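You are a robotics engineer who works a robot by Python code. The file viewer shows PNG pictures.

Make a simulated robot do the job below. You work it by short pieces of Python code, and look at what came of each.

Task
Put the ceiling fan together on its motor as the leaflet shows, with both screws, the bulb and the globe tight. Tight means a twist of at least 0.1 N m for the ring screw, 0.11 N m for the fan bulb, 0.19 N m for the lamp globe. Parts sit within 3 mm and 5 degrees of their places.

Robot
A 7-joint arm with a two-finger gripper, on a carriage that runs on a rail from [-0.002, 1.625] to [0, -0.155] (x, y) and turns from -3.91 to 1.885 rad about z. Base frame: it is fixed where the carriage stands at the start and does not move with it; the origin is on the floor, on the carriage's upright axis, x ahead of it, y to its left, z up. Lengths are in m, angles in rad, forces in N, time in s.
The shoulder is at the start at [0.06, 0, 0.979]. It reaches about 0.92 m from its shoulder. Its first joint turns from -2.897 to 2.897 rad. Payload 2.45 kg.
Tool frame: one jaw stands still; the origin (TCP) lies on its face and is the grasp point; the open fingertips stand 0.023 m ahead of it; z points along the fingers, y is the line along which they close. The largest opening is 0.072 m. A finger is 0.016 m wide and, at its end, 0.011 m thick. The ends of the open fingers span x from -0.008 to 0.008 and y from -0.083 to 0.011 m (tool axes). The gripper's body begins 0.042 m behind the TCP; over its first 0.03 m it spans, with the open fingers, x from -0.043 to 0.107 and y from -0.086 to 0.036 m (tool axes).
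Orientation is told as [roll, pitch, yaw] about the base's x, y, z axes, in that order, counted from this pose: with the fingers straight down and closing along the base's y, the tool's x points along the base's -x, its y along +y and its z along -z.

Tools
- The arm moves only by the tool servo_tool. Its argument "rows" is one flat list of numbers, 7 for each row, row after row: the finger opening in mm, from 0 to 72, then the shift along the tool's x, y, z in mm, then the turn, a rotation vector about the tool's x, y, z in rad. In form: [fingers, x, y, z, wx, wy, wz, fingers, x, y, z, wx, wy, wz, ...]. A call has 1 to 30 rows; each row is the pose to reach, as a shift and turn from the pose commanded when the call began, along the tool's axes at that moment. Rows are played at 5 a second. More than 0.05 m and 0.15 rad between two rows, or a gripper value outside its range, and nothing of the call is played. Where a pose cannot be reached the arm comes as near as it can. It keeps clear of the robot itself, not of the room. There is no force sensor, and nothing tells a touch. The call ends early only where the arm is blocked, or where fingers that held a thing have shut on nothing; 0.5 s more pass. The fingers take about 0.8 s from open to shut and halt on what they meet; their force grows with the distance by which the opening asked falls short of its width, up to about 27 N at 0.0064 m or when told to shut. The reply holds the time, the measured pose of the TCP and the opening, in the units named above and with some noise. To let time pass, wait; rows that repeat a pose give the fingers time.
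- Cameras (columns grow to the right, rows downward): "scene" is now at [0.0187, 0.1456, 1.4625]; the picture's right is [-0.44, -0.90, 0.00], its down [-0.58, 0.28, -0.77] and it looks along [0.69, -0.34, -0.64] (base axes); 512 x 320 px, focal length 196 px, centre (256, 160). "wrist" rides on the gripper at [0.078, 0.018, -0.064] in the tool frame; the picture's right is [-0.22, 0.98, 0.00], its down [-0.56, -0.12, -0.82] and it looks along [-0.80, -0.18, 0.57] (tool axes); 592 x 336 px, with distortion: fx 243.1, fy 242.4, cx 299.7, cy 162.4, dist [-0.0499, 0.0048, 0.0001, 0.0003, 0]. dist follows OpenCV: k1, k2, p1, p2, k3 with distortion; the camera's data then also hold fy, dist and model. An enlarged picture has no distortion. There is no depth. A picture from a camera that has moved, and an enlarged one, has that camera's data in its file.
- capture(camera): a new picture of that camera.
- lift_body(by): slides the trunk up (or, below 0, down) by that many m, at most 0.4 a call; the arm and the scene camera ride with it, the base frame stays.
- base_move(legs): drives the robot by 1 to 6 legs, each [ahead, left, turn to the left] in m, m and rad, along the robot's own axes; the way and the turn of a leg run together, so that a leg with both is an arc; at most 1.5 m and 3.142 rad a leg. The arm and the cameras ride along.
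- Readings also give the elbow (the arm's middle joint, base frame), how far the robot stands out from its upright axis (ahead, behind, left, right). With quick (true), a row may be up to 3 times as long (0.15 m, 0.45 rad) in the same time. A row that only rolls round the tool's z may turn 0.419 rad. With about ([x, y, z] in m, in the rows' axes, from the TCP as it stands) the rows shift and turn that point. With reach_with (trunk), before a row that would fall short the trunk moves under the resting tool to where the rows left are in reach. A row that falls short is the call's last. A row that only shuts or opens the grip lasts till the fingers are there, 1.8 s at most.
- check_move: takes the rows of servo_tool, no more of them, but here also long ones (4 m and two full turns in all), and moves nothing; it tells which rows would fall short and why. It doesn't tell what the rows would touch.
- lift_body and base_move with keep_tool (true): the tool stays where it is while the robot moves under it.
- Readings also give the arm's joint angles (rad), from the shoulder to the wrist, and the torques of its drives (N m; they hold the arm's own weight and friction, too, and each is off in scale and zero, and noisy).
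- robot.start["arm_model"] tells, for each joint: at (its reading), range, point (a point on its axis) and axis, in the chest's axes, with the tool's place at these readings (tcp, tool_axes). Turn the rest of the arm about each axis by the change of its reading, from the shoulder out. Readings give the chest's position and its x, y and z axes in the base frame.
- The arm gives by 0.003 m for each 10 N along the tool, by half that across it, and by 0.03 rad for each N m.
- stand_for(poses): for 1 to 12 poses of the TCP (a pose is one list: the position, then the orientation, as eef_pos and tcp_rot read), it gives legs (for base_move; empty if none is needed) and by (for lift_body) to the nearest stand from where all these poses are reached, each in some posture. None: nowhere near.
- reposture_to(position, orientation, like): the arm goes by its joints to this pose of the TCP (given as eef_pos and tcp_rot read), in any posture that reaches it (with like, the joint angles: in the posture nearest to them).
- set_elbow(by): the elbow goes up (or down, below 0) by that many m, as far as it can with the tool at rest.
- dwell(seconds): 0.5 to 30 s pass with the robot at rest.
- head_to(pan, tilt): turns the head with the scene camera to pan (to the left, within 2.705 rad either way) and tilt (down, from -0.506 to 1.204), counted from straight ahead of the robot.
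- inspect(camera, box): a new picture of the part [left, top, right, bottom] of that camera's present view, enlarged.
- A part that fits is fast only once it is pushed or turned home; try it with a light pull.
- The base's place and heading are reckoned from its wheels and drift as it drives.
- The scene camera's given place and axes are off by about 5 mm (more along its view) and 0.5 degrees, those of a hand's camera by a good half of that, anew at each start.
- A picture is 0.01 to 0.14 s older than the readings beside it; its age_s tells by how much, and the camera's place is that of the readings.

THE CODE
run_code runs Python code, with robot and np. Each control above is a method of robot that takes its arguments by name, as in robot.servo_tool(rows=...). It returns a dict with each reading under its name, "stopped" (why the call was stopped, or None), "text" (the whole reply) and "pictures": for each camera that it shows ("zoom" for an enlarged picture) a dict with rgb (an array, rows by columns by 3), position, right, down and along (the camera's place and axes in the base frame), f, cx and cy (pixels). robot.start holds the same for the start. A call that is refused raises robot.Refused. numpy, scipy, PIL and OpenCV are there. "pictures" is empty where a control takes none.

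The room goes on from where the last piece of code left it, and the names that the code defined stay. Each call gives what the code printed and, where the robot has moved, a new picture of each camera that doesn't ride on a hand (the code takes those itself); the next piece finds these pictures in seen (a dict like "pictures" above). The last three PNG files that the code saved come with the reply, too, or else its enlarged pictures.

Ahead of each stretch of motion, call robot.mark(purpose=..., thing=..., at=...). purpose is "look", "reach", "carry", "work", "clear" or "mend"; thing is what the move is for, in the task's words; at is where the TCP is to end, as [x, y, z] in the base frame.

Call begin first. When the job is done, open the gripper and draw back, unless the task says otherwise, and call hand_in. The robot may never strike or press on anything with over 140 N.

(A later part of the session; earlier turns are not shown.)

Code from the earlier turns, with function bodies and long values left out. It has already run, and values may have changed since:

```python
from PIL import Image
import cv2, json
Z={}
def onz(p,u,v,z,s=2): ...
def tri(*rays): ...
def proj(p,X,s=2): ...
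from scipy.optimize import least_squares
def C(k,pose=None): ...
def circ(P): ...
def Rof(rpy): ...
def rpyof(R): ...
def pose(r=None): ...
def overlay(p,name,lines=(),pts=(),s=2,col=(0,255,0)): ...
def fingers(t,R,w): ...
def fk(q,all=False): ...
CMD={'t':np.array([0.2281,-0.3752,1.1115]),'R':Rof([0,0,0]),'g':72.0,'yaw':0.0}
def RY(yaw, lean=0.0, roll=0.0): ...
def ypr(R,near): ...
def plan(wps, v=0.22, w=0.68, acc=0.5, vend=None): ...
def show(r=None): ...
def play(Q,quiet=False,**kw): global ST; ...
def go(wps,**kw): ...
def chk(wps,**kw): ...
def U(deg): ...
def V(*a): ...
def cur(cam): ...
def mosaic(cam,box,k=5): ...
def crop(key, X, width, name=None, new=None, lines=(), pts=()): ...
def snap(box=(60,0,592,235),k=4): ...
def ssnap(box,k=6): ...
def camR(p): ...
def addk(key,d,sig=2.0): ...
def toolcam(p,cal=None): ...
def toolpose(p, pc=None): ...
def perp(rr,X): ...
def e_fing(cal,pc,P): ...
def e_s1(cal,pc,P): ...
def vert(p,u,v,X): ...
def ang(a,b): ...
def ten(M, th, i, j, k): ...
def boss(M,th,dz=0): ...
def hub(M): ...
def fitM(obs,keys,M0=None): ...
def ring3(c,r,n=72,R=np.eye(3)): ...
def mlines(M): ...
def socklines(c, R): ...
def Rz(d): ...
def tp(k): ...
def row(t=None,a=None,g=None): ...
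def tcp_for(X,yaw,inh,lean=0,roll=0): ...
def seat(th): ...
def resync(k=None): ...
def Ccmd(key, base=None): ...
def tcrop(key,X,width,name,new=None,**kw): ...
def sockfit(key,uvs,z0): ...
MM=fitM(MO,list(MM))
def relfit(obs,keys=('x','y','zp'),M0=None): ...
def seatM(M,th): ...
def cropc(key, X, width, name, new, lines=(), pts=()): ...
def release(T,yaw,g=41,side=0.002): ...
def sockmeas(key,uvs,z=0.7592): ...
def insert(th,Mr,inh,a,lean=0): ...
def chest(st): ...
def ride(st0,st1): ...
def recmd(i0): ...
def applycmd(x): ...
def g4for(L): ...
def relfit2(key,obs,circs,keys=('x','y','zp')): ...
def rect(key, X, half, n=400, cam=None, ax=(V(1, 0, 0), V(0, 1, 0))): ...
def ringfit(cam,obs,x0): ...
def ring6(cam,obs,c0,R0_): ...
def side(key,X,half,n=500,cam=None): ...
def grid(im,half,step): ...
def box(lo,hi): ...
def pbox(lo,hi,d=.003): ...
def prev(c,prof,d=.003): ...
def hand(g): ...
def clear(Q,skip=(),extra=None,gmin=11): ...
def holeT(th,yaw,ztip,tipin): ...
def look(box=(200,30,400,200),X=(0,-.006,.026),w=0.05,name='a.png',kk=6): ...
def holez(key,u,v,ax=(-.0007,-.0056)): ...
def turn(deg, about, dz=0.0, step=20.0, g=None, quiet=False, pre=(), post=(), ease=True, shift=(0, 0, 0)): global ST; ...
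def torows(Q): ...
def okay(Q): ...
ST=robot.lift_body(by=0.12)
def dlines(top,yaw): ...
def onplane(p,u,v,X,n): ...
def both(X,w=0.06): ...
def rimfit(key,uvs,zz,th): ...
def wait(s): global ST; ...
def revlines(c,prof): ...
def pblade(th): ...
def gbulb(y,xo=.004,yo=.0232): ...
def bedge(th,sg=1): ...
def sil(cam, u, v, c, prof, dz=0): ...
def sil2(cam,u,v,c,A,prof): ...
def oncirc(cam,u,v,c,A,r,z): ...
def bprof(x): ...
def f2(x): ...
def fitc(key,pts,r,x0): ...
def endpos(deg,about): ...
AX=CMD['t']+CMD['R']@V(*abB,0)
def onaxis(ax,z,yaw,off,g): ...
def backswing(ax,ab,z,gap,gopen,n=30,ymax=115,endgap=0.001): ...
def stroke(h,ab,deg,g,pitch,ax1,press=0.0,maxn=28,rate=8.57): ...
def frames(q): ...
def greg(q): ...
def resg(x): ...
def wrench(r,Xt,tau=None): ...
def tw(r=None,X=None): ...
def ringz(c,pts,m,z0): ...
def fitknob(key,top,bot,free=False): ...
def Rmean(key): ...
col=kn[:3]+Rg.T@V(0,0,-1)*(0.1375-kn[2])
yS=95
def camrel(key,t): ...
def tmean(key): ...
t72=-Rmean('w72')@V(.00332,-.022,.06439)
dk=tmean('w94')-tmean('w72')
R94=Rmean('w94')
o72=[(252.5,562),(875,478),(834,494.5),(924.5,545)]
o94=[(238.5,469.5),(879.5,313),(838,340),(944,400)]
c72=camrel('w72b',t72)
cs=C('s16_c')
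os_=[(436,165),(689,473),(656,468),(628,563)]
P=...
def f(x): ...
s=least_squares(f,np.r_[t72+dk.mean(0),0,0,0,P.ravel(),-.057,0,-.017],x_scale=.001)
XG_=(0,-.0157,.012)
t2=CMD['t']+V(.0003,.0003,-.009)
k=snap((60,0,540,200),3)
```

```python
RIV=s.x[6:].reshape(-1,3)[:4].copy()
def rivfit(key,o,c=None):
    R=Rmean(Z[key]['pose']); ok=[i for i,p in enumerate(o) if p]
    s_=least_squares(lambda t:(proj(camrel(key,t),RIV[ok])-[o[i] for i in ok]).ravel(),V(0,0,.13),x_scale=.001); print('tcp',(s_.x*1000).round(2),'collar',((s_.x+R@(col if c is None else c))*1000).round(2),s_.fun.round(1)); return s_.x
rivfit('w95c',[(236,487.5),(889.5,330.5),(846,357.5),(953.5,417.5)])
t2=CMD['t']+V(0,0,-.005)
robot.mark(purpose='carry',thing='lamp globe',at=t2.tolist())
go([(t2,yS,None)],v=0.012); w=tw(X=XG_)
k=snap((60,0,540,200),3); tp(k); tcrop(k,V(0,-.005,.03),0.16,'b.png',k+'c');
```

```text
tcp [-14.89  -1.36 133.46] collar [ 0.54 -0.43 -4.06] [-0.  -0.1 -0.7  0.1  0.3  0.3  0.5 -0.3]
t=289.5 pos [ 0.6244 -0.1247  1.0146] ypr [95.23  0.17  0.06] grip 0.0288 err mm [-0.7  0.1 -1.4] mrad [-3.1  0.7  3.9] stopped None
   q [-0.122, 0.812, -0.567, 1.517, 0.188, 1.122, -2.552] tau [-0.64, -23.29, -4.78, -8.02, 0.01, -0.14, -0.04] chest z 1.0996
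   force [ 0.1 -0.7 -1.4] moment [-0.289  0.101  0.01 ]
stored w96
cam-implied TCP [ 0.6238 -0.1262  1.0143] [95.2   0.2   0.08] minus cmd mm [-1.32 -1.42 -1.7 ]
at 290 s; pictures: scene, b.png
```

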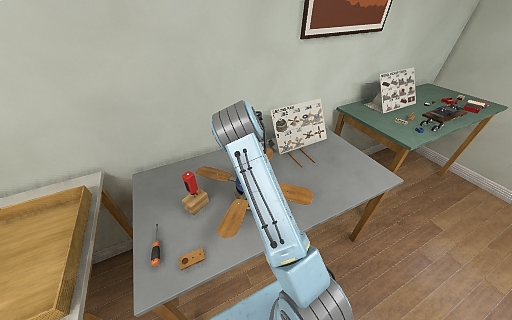

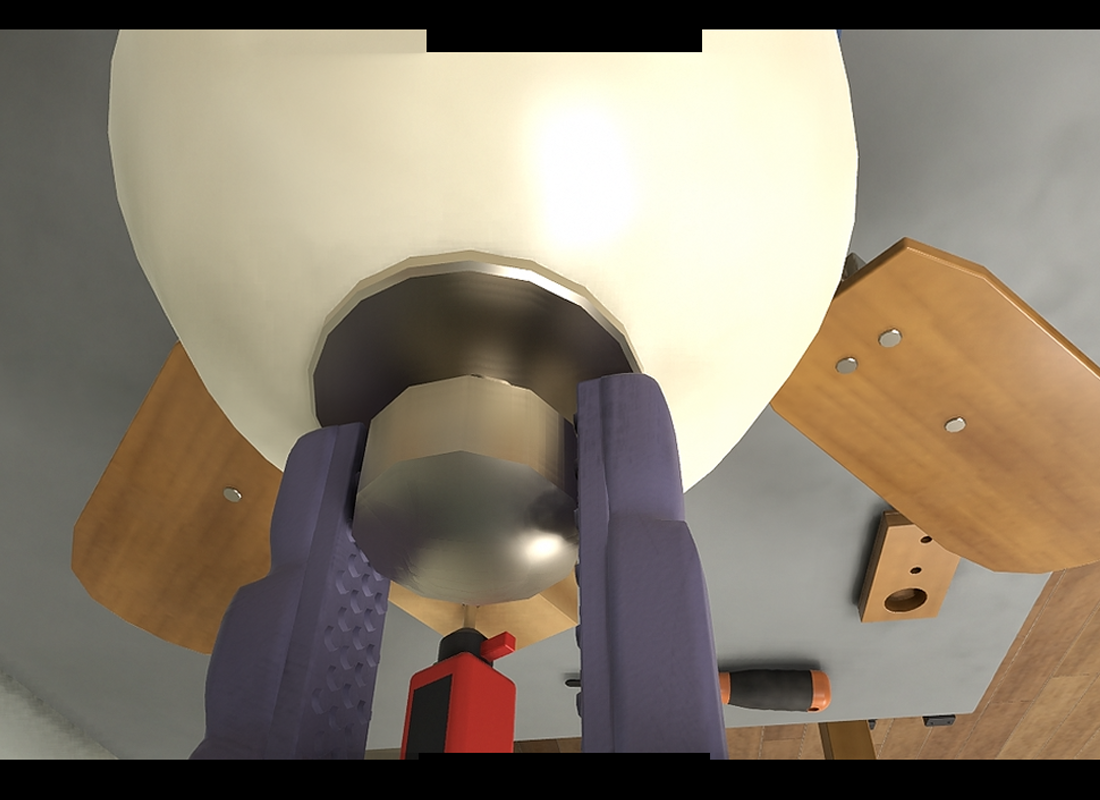

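```python
rivfit('w96c',[(232,495),(890,338.5),(846.5,365.5),(955,425)])
t2=CMD['t']+V(0,0,-.0035)
robot.mark(purpose='carry',thing='lamp globe',at=t2.tolist())
go([(t2,yS,None)],v=0.012); w=tw(X=XG_)
k=snap((60,0,540,200),3); tp(k); tcrop(k,V(0,-.005,.03),0.16,'b.png',k+'c');
```

```text
tcp [-15.51  -1.33 129.46] collar [-0.07 -0.37 -8.06] [-0.  -0.2 -0.4  0.   0.2  0.1  0.2  0. ]
t=290.5 pos [ 0.6242 -0.1262  1.0134] ypr [95.17 -0.11 -0.06] grip 0.0288 err mm [-0.9 -1.4  0.9] mrad [ 2.1 -0.8  2.9] stopped None
   q [-0.117, 0.813, -0.564, 1.515, 0.192, 1.122, -2.555] tau [-1.42, -18.11, -2.0, -5.86, 0.2, -0.31, 0.04] chest z 1.0998
   force [-1.  -3.   9.8] moment [-0.202  0.316  0.102]
stored w97
cam-implied TCP [ 0.6233 -0.1269  1.0139] [95.12  0.03 -0.15] minus cmd mm [-1.77 -2.12  1.41]
at 291 s; pictures: scene, b.png
```

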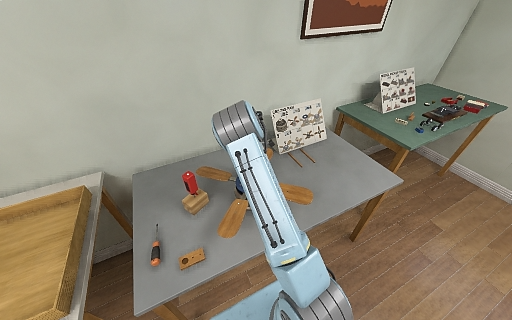

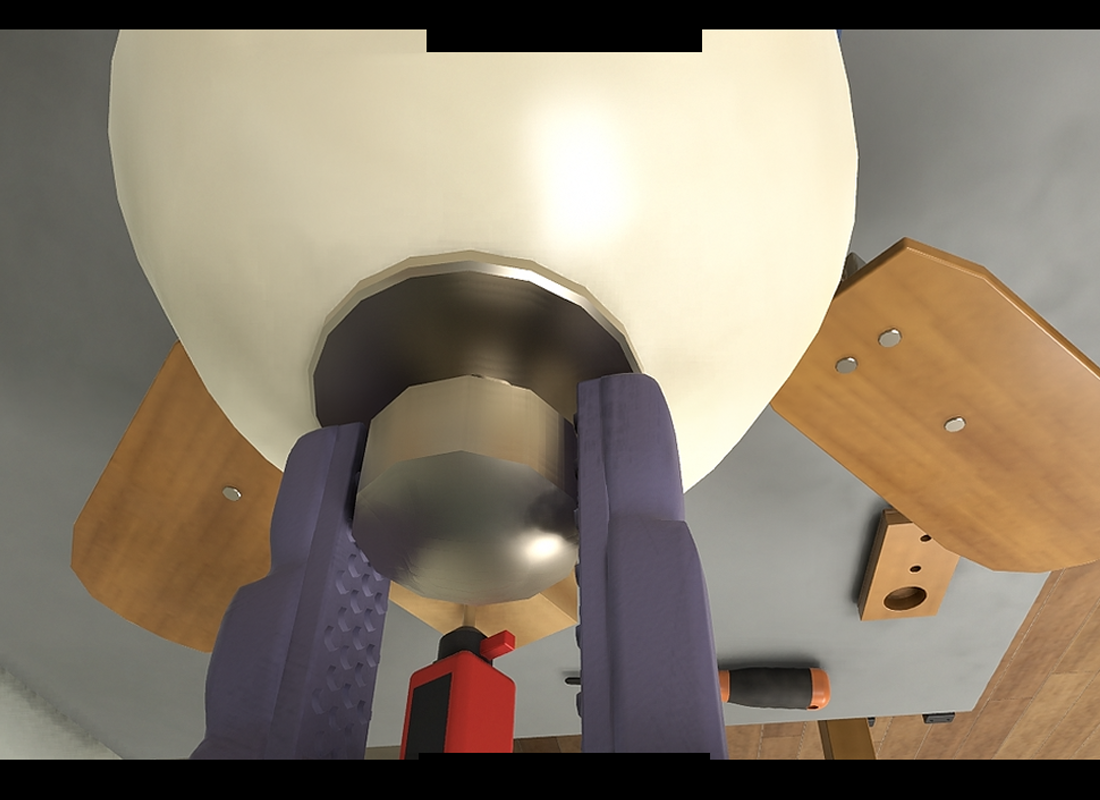

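```python
abG=(-.0002,-.0157)
Q=stroke(abG,abG,175,27,.003,AX,press=-.0012); Q[0,:3]=CMD['t']; Q=np.delete(Q,1,0); print(len(Q),okay(Q))
robot.mark(purpose='work',thing='lamp globe',at=Q[-1,:3].tolist())
play(Q); tw(X=XG_); print(ST['elbow'])
k=snap((60,0,540,200),3); tp(k); tcrop(k,V(0,-.005,.03),0.16,'b.png',k+'c')
ks=ssnap((215,125,285,205)); crop(ks,V(.6405,-.1236,.92),0.25,'c.png',ks+'a');
```

```text
23 rows: every row is in reach
23 True
t=295.6 pos [ 0.6537 -0.1226  1.0104] ypr [-80.16  -0.34  -0.11] grip 0.029 err mm [-2.1 -1.8 -1.8] mrad [-6.3  0.9 -2.7] stopped None
   q [-0.394, 1.243, -1.361, 1.379, 0.674, 1.726, -0.051] tau [-1.85, -24.75, -10.39, -4.96, 0.64, 0.34, 0.0] chest z 1.1001
   force [ 1.   4.1 -1.2] moment [0.027 0.17  0.038]
[0.4285, 0.1131, 1.2236]
stored w98
cam-implied TCP [ 0.6546 -0.1218  1.0115] [-80.17  -0.16   0.02] minus cmd mm [-1.18 -0.92 -0.73]
stored s20
at 296 s; pictures: scene, b.png, c.png
```

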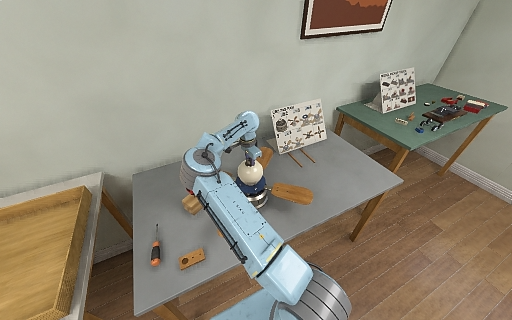

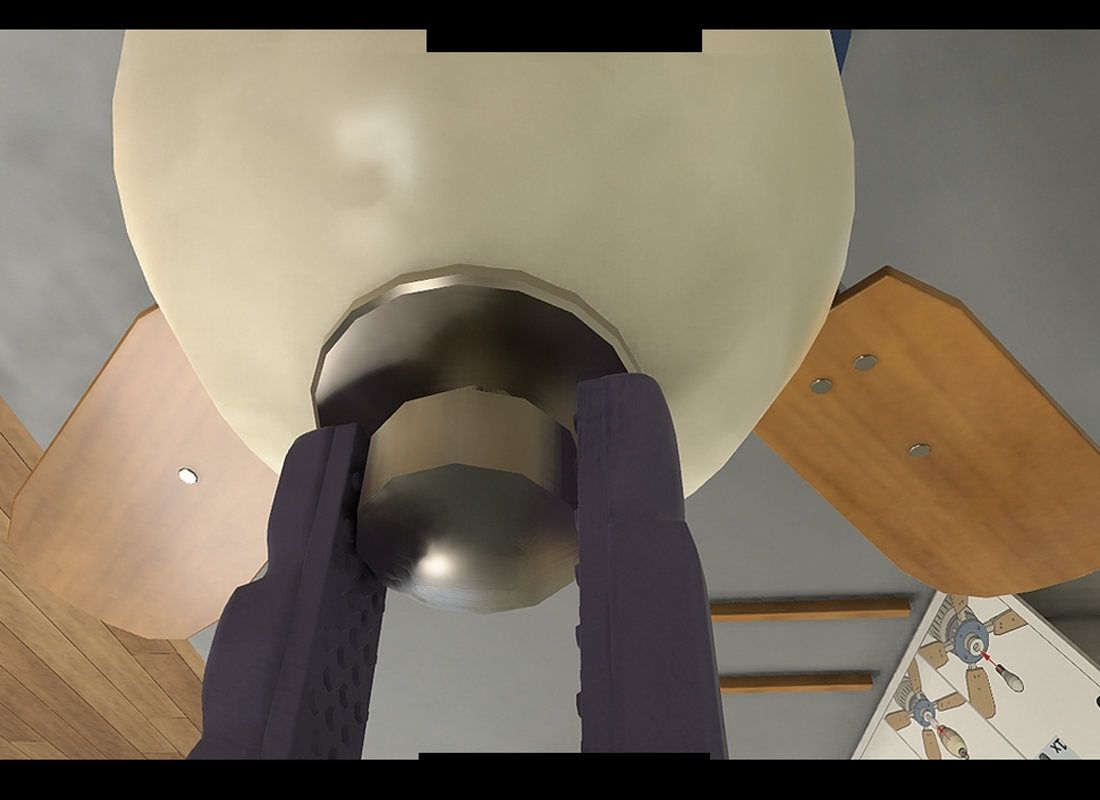

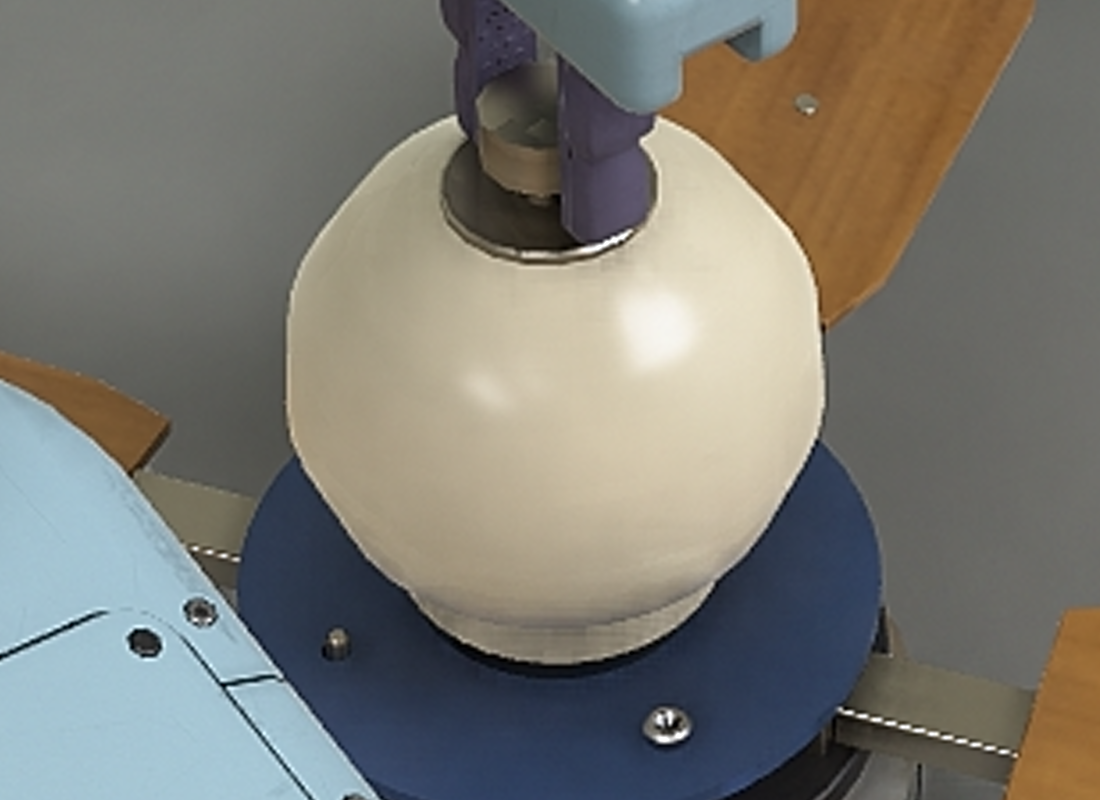

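```python
RIV0=RIV.copy(); RIV=RIV0*V(-1,-1,1)
t98=rivfit('w98c',[(187.5,476.5),(864.5,363),(820.5,386.5),(919.5,450.5)]); RIV=RIV0
t97=rivfit('w97c',[(231,493.5),(889.5,338.5),(846,365.5),(954.5,424.5)])
k,im=look((180,20,420,220),V(0,-.015,.025),0.08,'a.png',kk=4)
tcrop('w97',V(0,-.015,.025),0.08,'b.png','w97a');
```

```text
tcp [ 15.37   1.28 125.51] collar [ -0.06  -1.96 -11.97] [ 0.2  0.7 -0.5 -0.4 -0.1 -0.4  0.5  0.2]
tcp [-16.4   -1.62 128.83] collar [-0.61 -0.1  -8.64] [ 0.2  0.4 -0.5 -0.3  0.  -0.3  0.4  0.2]
stored w99
cam-implied TCP [ 0.6546 -0.1218  1.0115] [-80.17  -0.16   0.02] minus cmd mm [-1.18 -0.92 -0.73]
at 296 s; pictures: a.png, b.png
```

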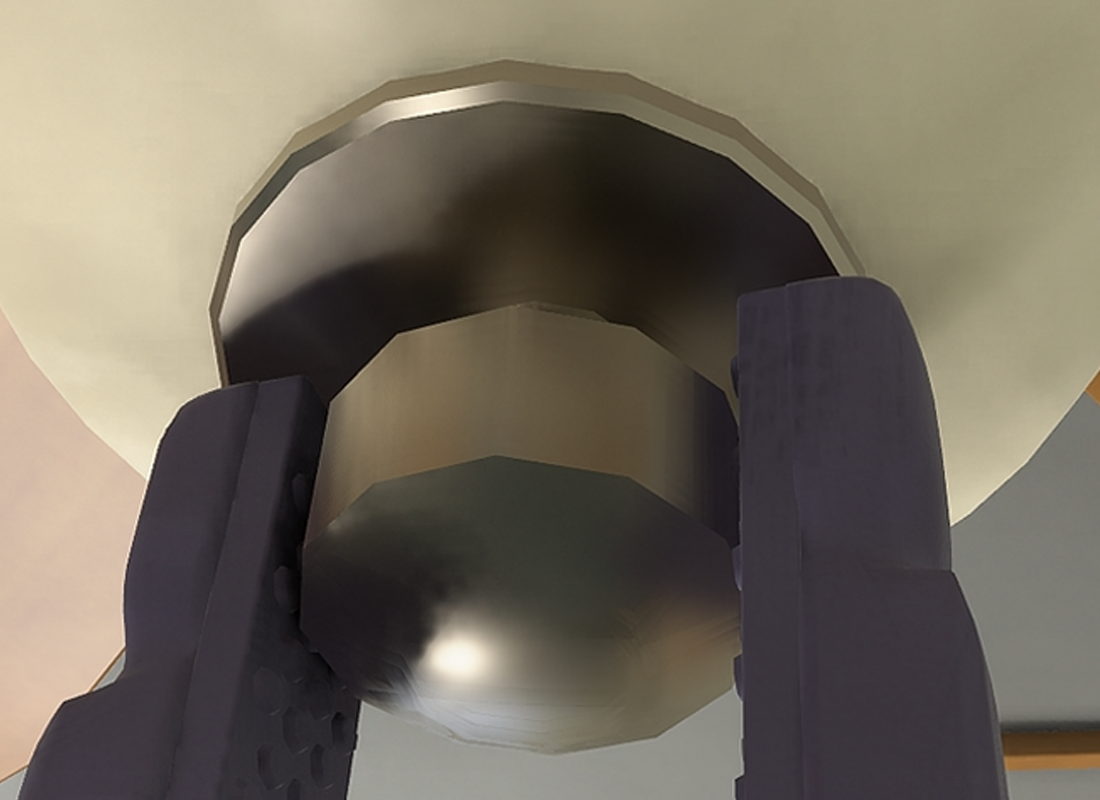

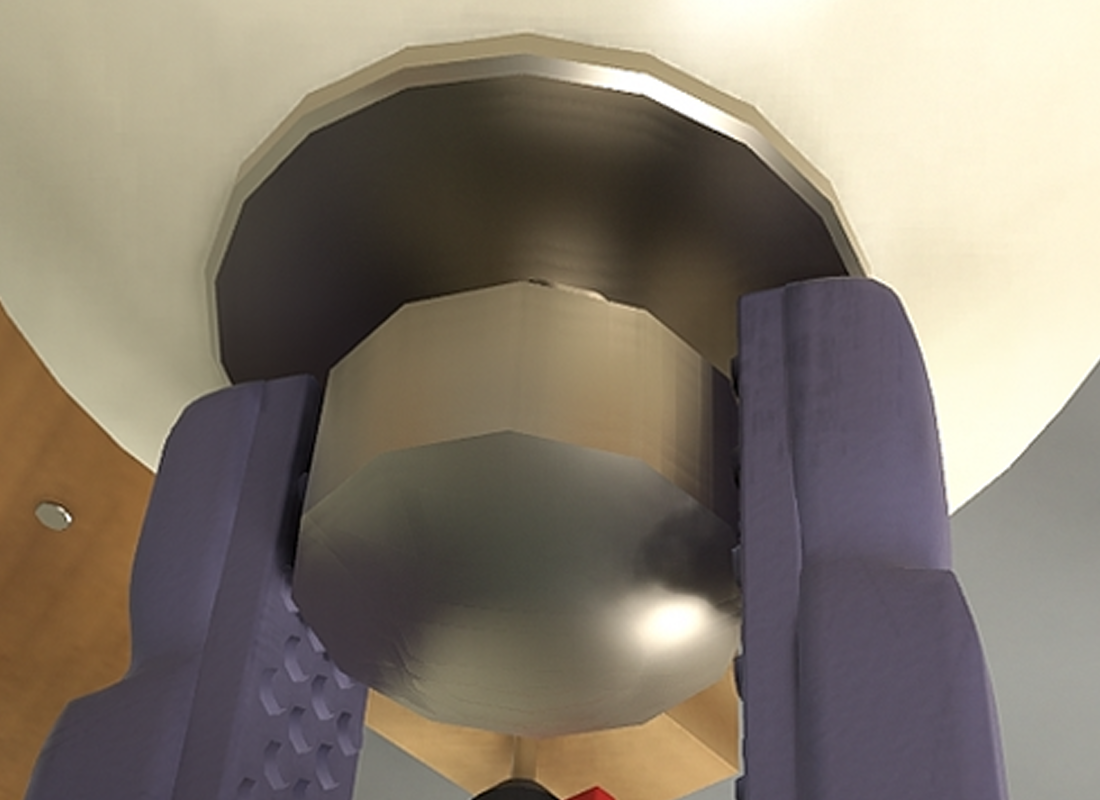

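```python
k97=fitknob('w97a',{0:(509,430),1:(641,458),-1:(378,452),-2:(302,518),-3:(293,598)},{0:(528,279),1:(646,309),-1:(403,303),-2:(329,371)})
k99=fitknob('w99a',{0:(497,455),1:(630,477),-1:(372,482),-2:(303,550),-3:(303,630)},{0:(520,304),1:(637,327),-1:(399,333),-2:(330,402)})
print('knob top rel hub',(t97+Rmean('w97')@k97[:3])*1000,(t98+Rmean('w98')@k99[:3])*1000)
abG=(k99[0],k99[1])
Q=stroke(abG,abG,85,27,.003,AX+V(-.0003,0,0),press=.0005); print(len(Q))
robot.mark(purpose='work',thing='lamp globe',at=Q[-1,:3].tolist())
play(Q); tw(X=(*abG,.012)); print(ST['elbow'])
k,im=look((180,20,420,220),V(0,-.015,.025),0.08,'a.png',kk=4)
ks=ssnap((225,150,275,200)); crop(ks,V(.6405,-.1236,.92),0.25,'c.png',ks+'a');
```

```text
[  0.36 -15.38   5.39  14.1   13.36] [-0.2 -0.9  0.8 -0.5  2.6  0.6 -0.4 -0.4 -2.   1.1 -4.3  0.6  0.7 -0.4  1.6  0.6  1.2 -0.8]
[ -1.09 -15.48   4.78  10.58  13.41] [ 1.1 -0.3  1.9 -0.3  2.6  1.3  0.6 -0.1 -2.5 -0.4 -6.3  0.1  0.6 -0.5 -0.1  0.3  1.7 -0.2]
knob top rel hub [ -1.0458  -0.5953 123.4678] [  0.3086  -2.4627 120.7535]
11
t=298.2 pos [ 0.6429 -0.139   1.0107] ypr [-164.84   -0.06   -0.11] grip 0.029 err mm [-2.2 -0.6 -0.3] mrad [1.7 1.5 2.8] stopped None
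   q [-0.389, 1.457, -1.674, 1.414, 0.763, 2.087, 1.136] tau [-0.79, -23.96, -11.17, -2.13, 0.85, 0.08, 0.09] chest z 1.0986
   force [5.9 2.4 1.9] moment [-0.137 -0.022  0.054]
[0.4485, 0.1167, 1.1478]
stored w100
cam-implied TCP [ 0.6434 -0.1378  1.0113] [-164.84   -0.     -0.01] minus cmd mm [-1.72  0.66  0.28]
stored s21
at 298 s; pictures: scene, a.png, c.png
```

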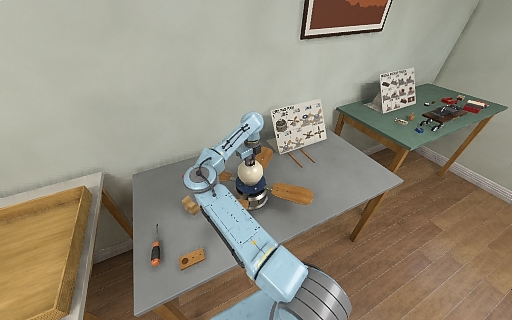

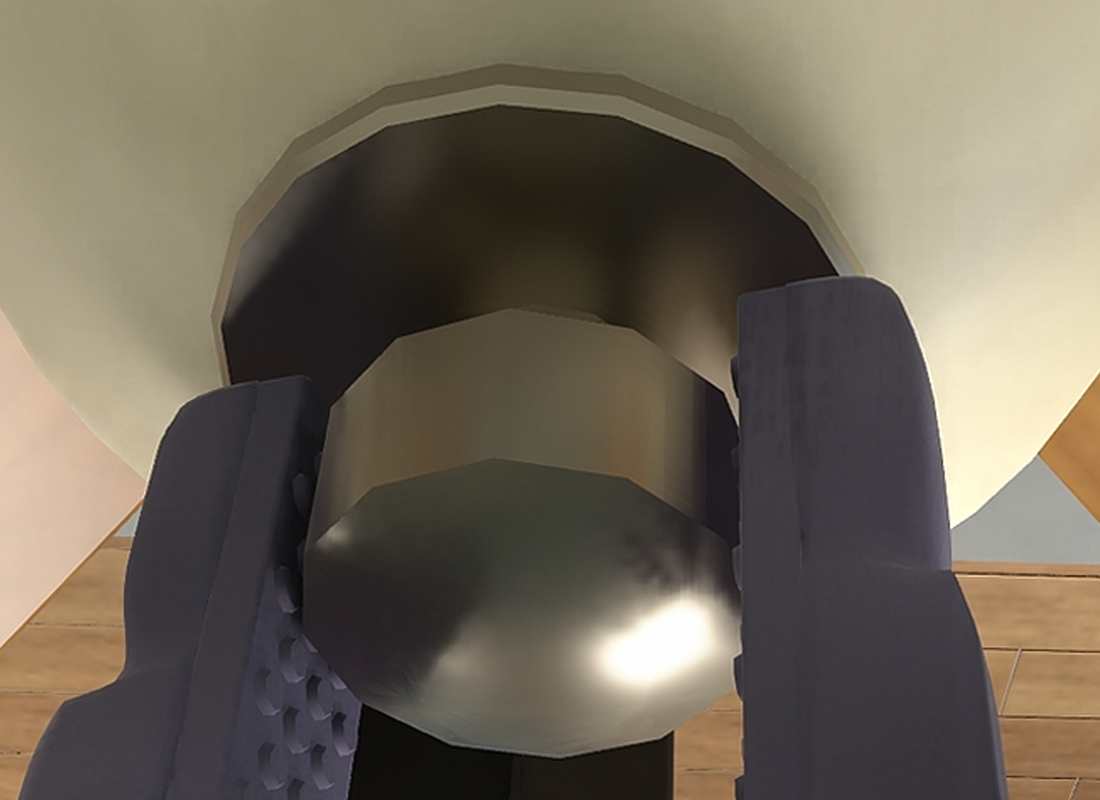

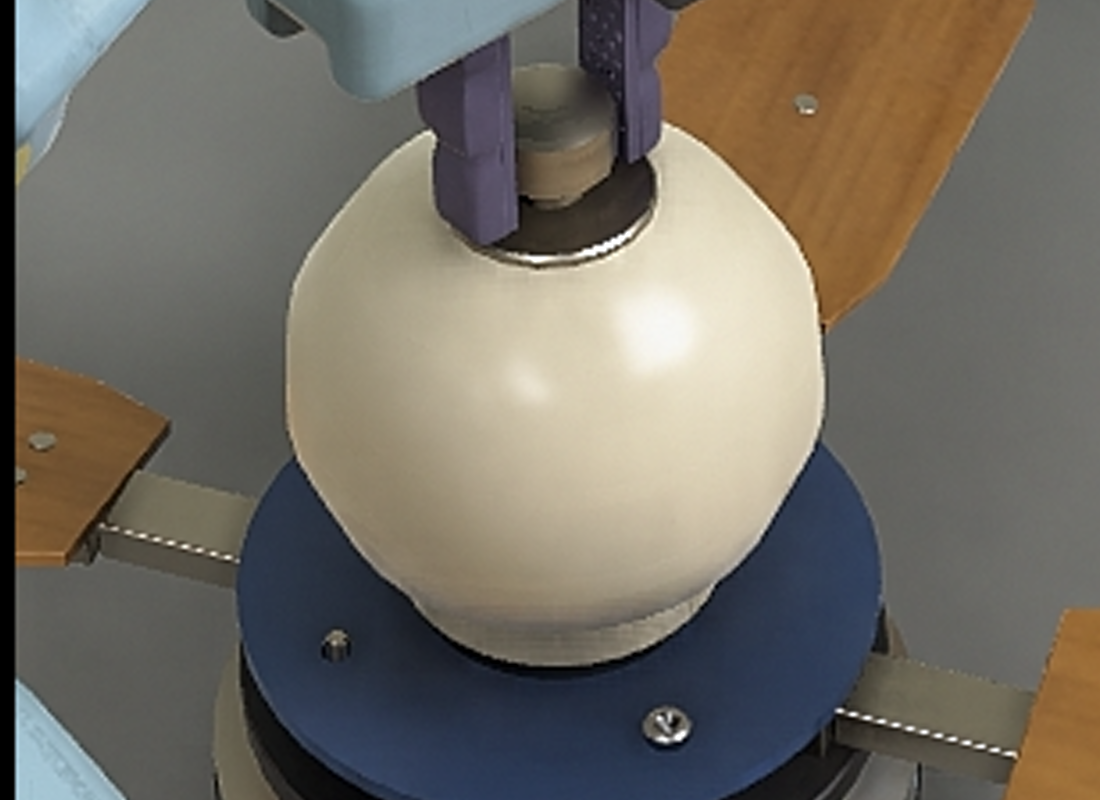

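```python
AX2=AX+V(-.0009,0,0)
Q=backswing(AX+V(-.0002,0,0),(0,-.0155),CMD['t'][2]+.0005,.005,40,ymax=CMD['yaw']+216,n=29)
robot.mark(purpose='reach',thing='lamp globe',at=Q[-1,:3].tolist())
play(Q); tw(X=XG_)
k,im=look((180,20,420,220),V(0,-.015,.025),0.08,'a.png',kk=4)
```

```text
t=304.8 pos [ 0.6265 -0.1136  1.0097] ypr [51.28  0.   -0.06] grip 0.0402 err mm [-0.8 -0.2 -1.8] mrad [-0.6 -0.8  4.9] stopped None
   q [-0.253, 0.887, -0.778, 1.518, 0.36, 1.206, -1.932] tau [-0.71, -22.47, -6.93, -6.64, 0.09, -0.25, 0.03] chest z 1.0991
   force [0.1 0.5 0.2] moment [0.18  0.04  0.084]
stored w101
cam-implied TCP [ 0.6253 -0.1132  1.0098] [51.21 -0.1   0.06] minus cmd mm [-1.96  0.2  -1.72]
at 305 s; pictures: scene, a.png
```

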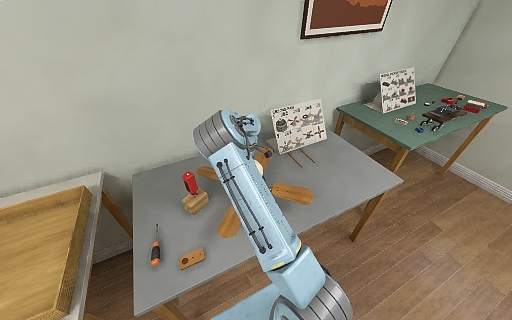

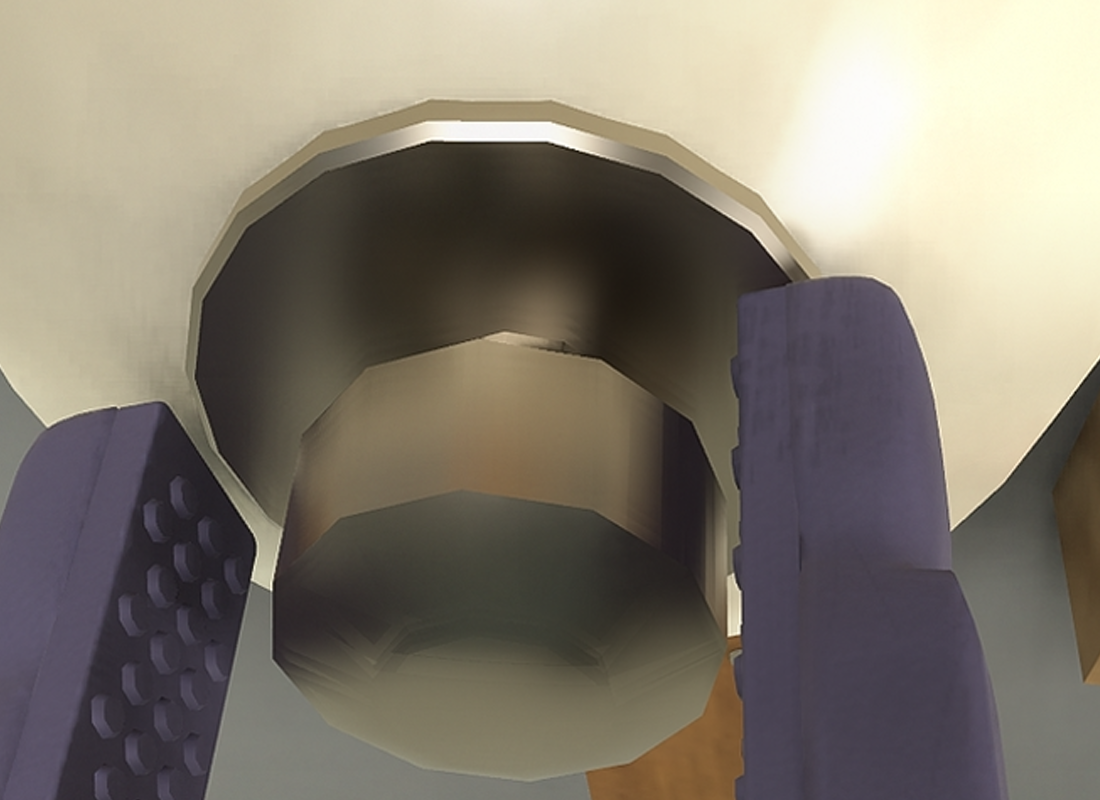

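```python
kn=fitknob('w101a',{0:(462,489),1:(593,509),-1:(341,517),2:(692,572),-2:(274,584),-3:(273,660)},{0:(488,338),1:(603,360),2:(693,421),-1:(368,367),-2:(302,437)})
print(CMD['t']+CMD['R']@V(kn[0],kn[1],0),AX)
```

```text
[ -2.73 -18.11   4.07  10.23  13.4 ] [ 0.4  1.   2.   1.6  0.7  1.   1.1 -1.3 -0.2 -1.5  0.2 -0.6 -7.6  0.8  0.3 -0.1  1.3  1.   0.   0.6  1.6 -2.9]
[ 0.6431 -0.1227  1.0115] [ 0.6403 -0.1238  0.9473]
at 305 s; pictures: none, as the robot has not moved
```

```python
ks=ssnap((225,150,275,200)); a=crop(ks,V(.6405,-.1236,.92),0.25,'c.png',ks+'a'); b=crop('s21',V(.6405,-.1236,.92),0.25,None,'s21a')
ga,gb=[cv2.cvtColor(x,cv2.COLOR_RGB2GRAY) for x in(a,b)]
Image.fromarray(np.dstack([ga,gb,gb])).save('a.png')
k=snap((60,0,540,200),3); tp(k); tcrop(k,V(0,-.005,.03),0.22,'b.png',k+'c');
```

```text
stored s22
stored w102
cam-implied TCP [ 0.6253 -0.1132  1.0098] [51.21 -0.1   0.06] minus cmd mm [-1.96  0.2  -1.72]
at 305 s; pictures: c.png, a.png, b.png
```

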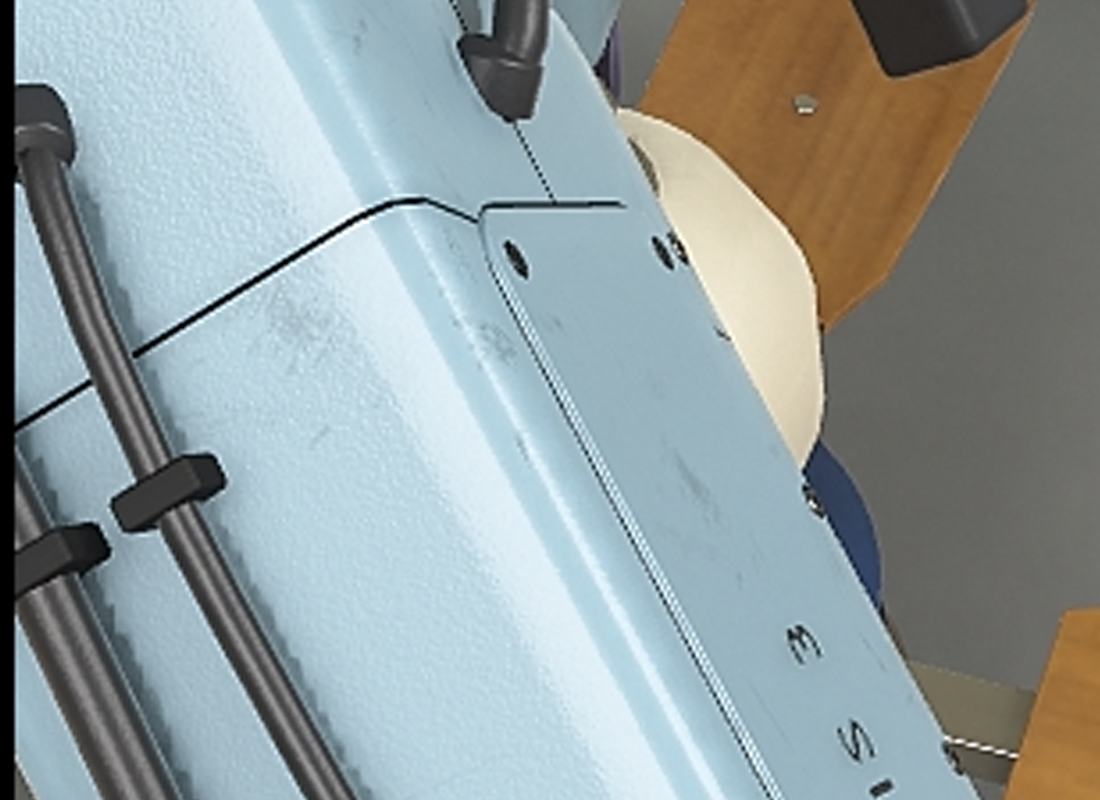

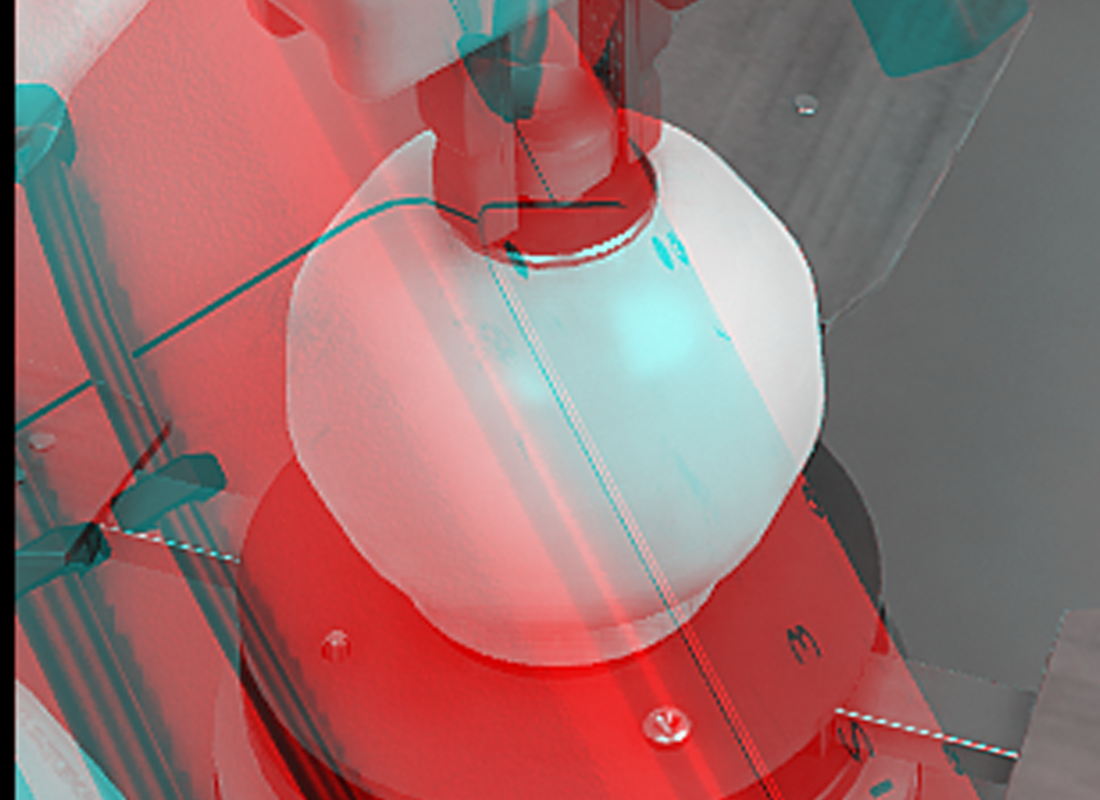

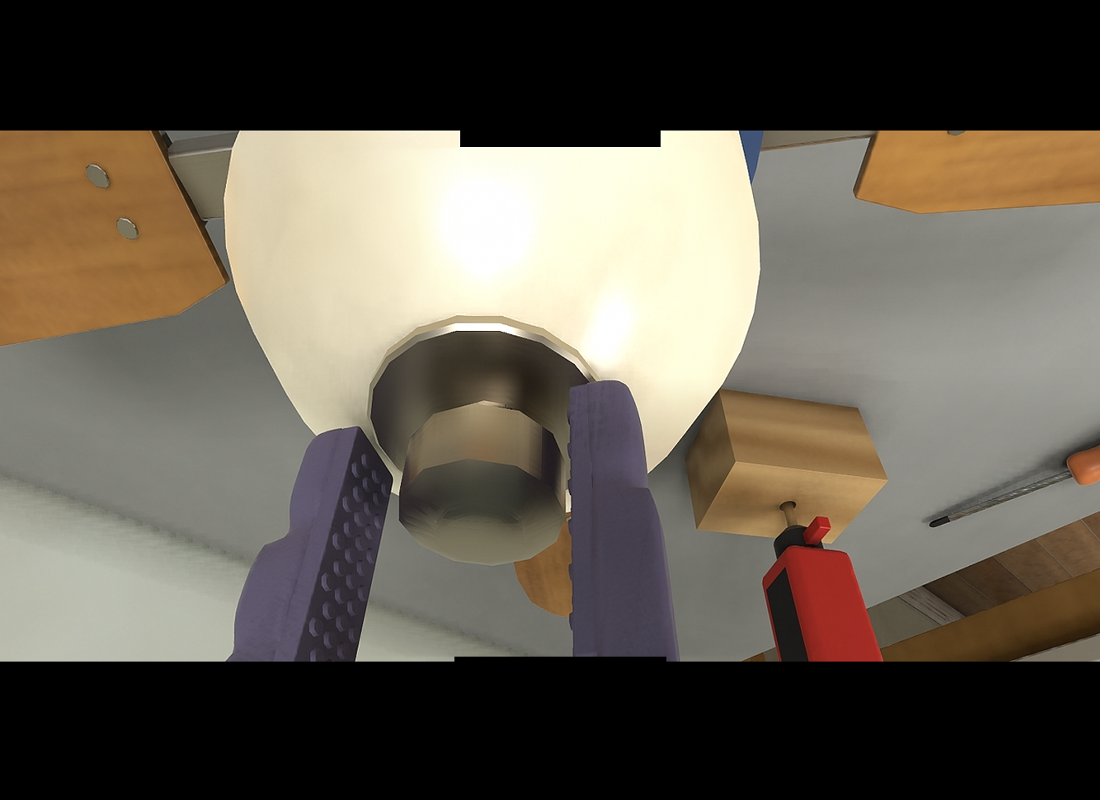

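```python
def fitknob(key,top,bot,r=.01505):
    c=toolcam(Z[key])
    def f(x):
        out=[]
        for dz,pts in((0,top),(x[4],bot)):
            for i,(u,v) in pts.items(): out+=list(proj(c,V(x[0],x[1],x[2]+dz)+r*U(x[3]*1000+30*i))[0]-(u,v))
        return out
    s=least_squares(f,[0,-.017,.007,.015,.0134],x_scale=.001); print((s.x*1000).round(2),np.abs(s.fun).max().round(1)); return s.x
kn=fitknob('w101a',{0:(462,489),1:(593,509),-1:(341,517),2:(692,572),-2:(274,584),-3:(273,660)},{0:(488,338),1:(603,360),2:(693,421),-1:(368,367),-2:(302,437)})
ax0=CMD['t']+CMD['R']@V(kn[0],kn[1],0); print(ax0)
def gstroke(kn,ab,deg,g,up=0.0,pitch=.003,ax1=AX):
    ax0=CMD['t']+CMD['R']@V(kn[0],kn[1],0); y0=CMD['yaw']+(15-kn[3]*1000); z0=CMD['t'][2]+up
    n=int(np.ceil(deg/8.57)); inc=np.r_[.5,np.ones(n-1),.5]; s=np.cumsum(inc)/inc.sum()
    Q=[onaxis(ax0,z0,y0,ab,34),onaxis(ax0,z0,y0,ab,g)]
    Q+=[onaxis(ax0+(ax1-ax0)*min(1,f*deg/130),z0-pitch*deg/360*f,y0-deg*f,ab,g) for f in s]
    return np.array(Q)
abG=(0,-.0146)
Q=gstroke(kn,abG,220,26.5,up=.002); print(len(Q))
robot.mark(purpose='work',thing='lamp globe',at=Q[-1,:3].tolist())
play(Q); tw(X=(*abG,.012))
k,im=look((180,20,420,220),V(0,-.015,.025),0.08,'a.png',kk=4)
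ks=ssnap((225,150,275,200)); crop(ks,V(.6405,-.1236,.92),0.25,'c.png',ks+'a');
```

```text
[ -0.9  -17.37   2.49  10.23  13.1 ] 7.6
[ 0.6414 -0.1236  1.0115]
29
t=311.2 pos [ 0.6442 -0.1381  1.0076] ypr [-164.27    0.23    0.06] grip 0.0294 err mm [-0.1 -0.3 -4.1] mrad [ 0.1 -4.1 -0.6] stopped None
   q [-0.394, 1.459, -1.672, 1.422, 0.775, 2.075, 1.127] tau [-0.47, -27.18, -14.72, -1.24, -0.11, 0.05, -0.02] chest z 1.0993
   force [ 0.5  0.2 -7.8] moment [-0.171 -0.153  0.027]
stored w103
cam-implied TCP [ 0.644  -0.1379  1.0101] [-164.41    0.28    0.19] minus cmd mm [-0.34 -0.11 -1.64]
stored s23
at 311 s; pictures: scene, a.png, c.png
```

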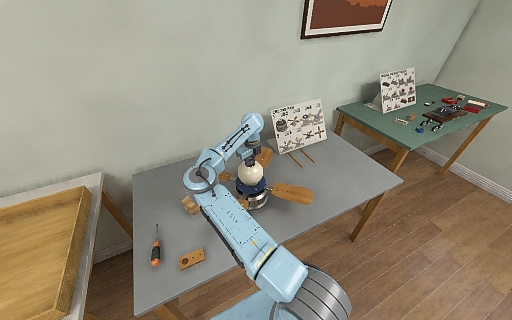

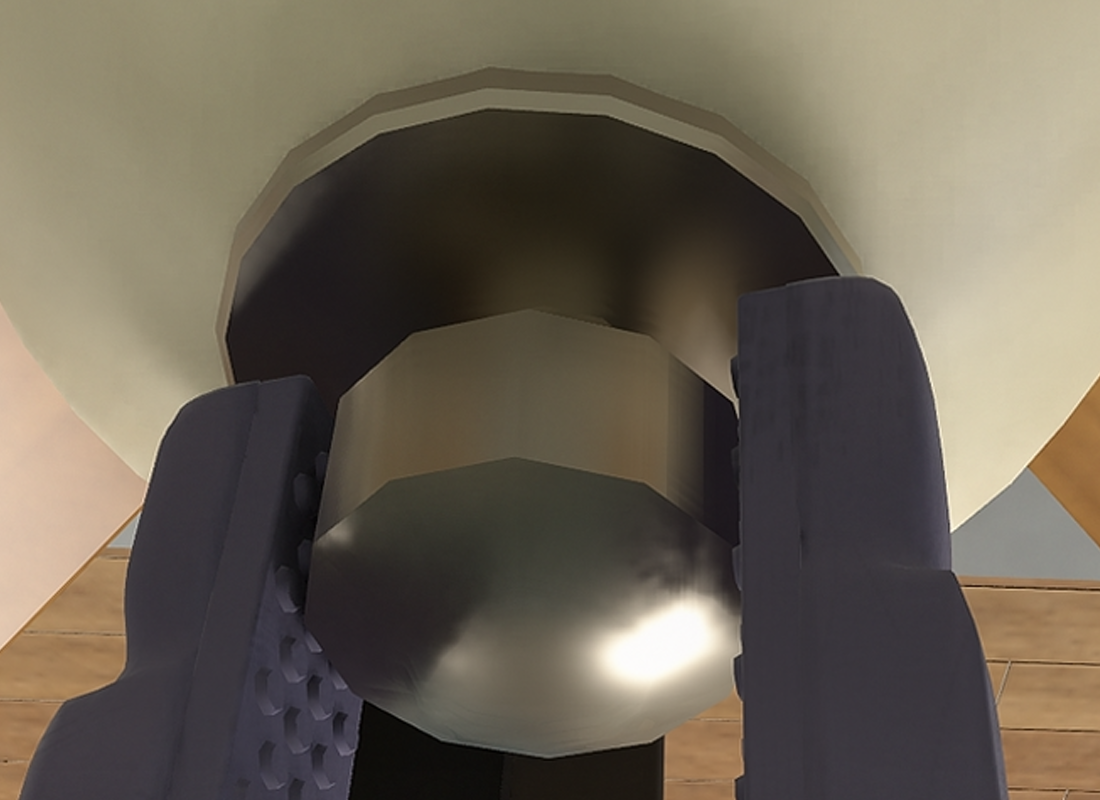

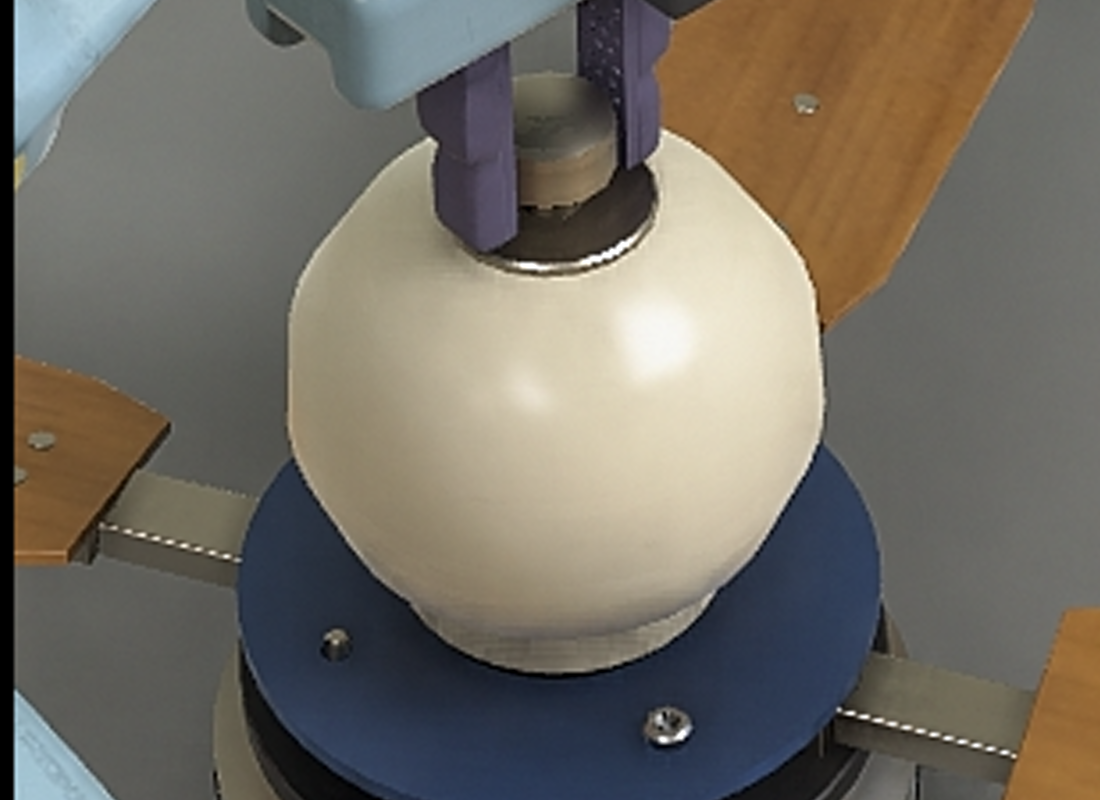

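```python
Q=backswing(AX+V(.0005,0,0),abG,CMD['t'][2],.005,40,ymax=CMD['yaw']+210,n=28)
robot.mark(purpose='reach',thing='lamp globe',at=Q[-1,:3].tolist())
play(Q); tw(X=XG_)
k,im=look((180,20,420,220),V(0,-.015,.025),0.08,'a.png',kk=4)
```

```text
t=317.5 pos [ 0.6298 -0.1136  1.0103] ypr [45.84  0.    0.11] grip 0.0404 err mm [ 0.2 -0.7 -1.4] mrad [1.4 1.4 1.2] stopped None
   q [-0.271, 0.911, -0.819, 1.503, 0.384, 1.237, -1.864] tau [-1.08, -23.52, -7.15, -6.53, 0.09, -0.28, 0.02] chest z 1.0996
   force [ 0.2  1.9 -1. ] moment [ 0.411 -0.022  0.069]
stored w104
cam-implied TCP [ 0.6308 -0.1133  1.0103] [45.9   0.08  0.12] minus cmd mm [ 1.16 -0.44 -1.44]
at 318 s; pictures: scene, a.png
```

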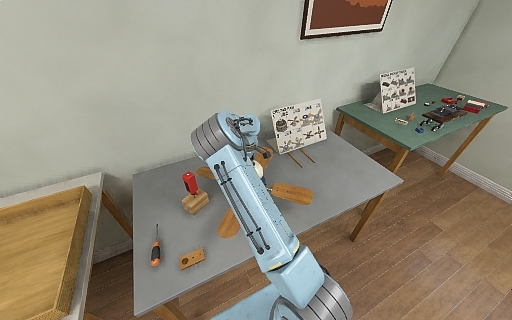

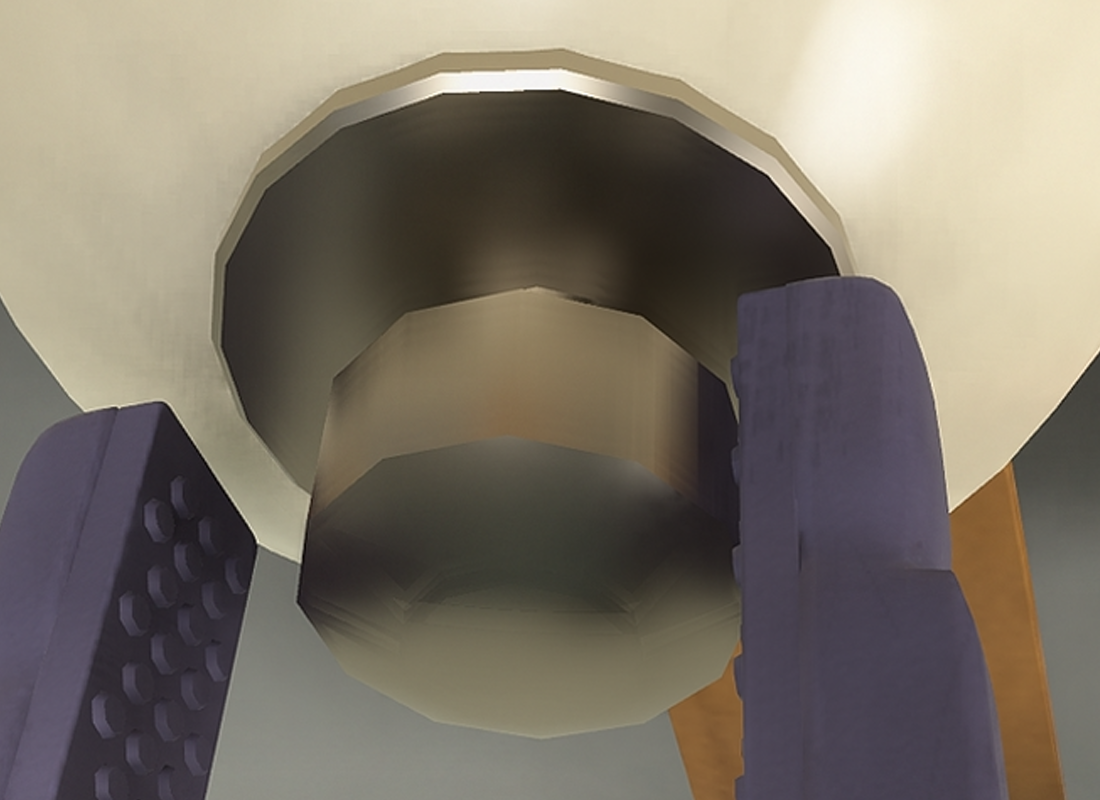

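```python
kn=fitknob('w104a',{0:(511,435),1:(640,461),-1:(383,458),-2:(307,522),-3:(297,602)},{0:(528,288),1:(643,316),2:(728,383),-1:(406,313),-2:(333,379)})
Q=gstroke(kn,abG,105,26.5,pitch=.004); print(len(Q))
robot.mark(purpose='work',thing='lamp globe',at=Q[-1,:3].tolist())
play(Q); tw(X=(*abG,.012))
k,im=look((180,20,420,220),V(0,-.015,.025),0.08,'a.png',kk=4)
ks=ssnap((225,150,275,200)); crop(ks,V(.6405,-.1236,.92),0.25,'c.png',ks+'a');
```

```text
[  0.71 -15.12   4.9   13.74  12.95] 4.2
16
t=321.5 pos [ 0.6524 -0.115   1.0089] ypr [-57.64  -0.17   0.17] grip 0.029 err mm [-0.2  1.1 -1.6] mrad [-0.9 -4.1  5.9] stopped None
   q [-0.398, 1.187, -1.276, 1.403, 0.648, 1.628, -0.379] tau [0.51, -22.43, -10.7, -2.93, -0.4, -0.2, 0.21] chest z 1.099
   force [ 0.1 -2.1  1.7] moment [-0.074 -0.159  0.265]
stored w105
cam-implied TCP [ 0.6513 -0.1166  1.0097] [-57.63  -0.2    0.07] minus cmd mm [-1.37 -0.55 -0.88]
stored s24
at 322 s; pictures: scene, a.png, c.png
```

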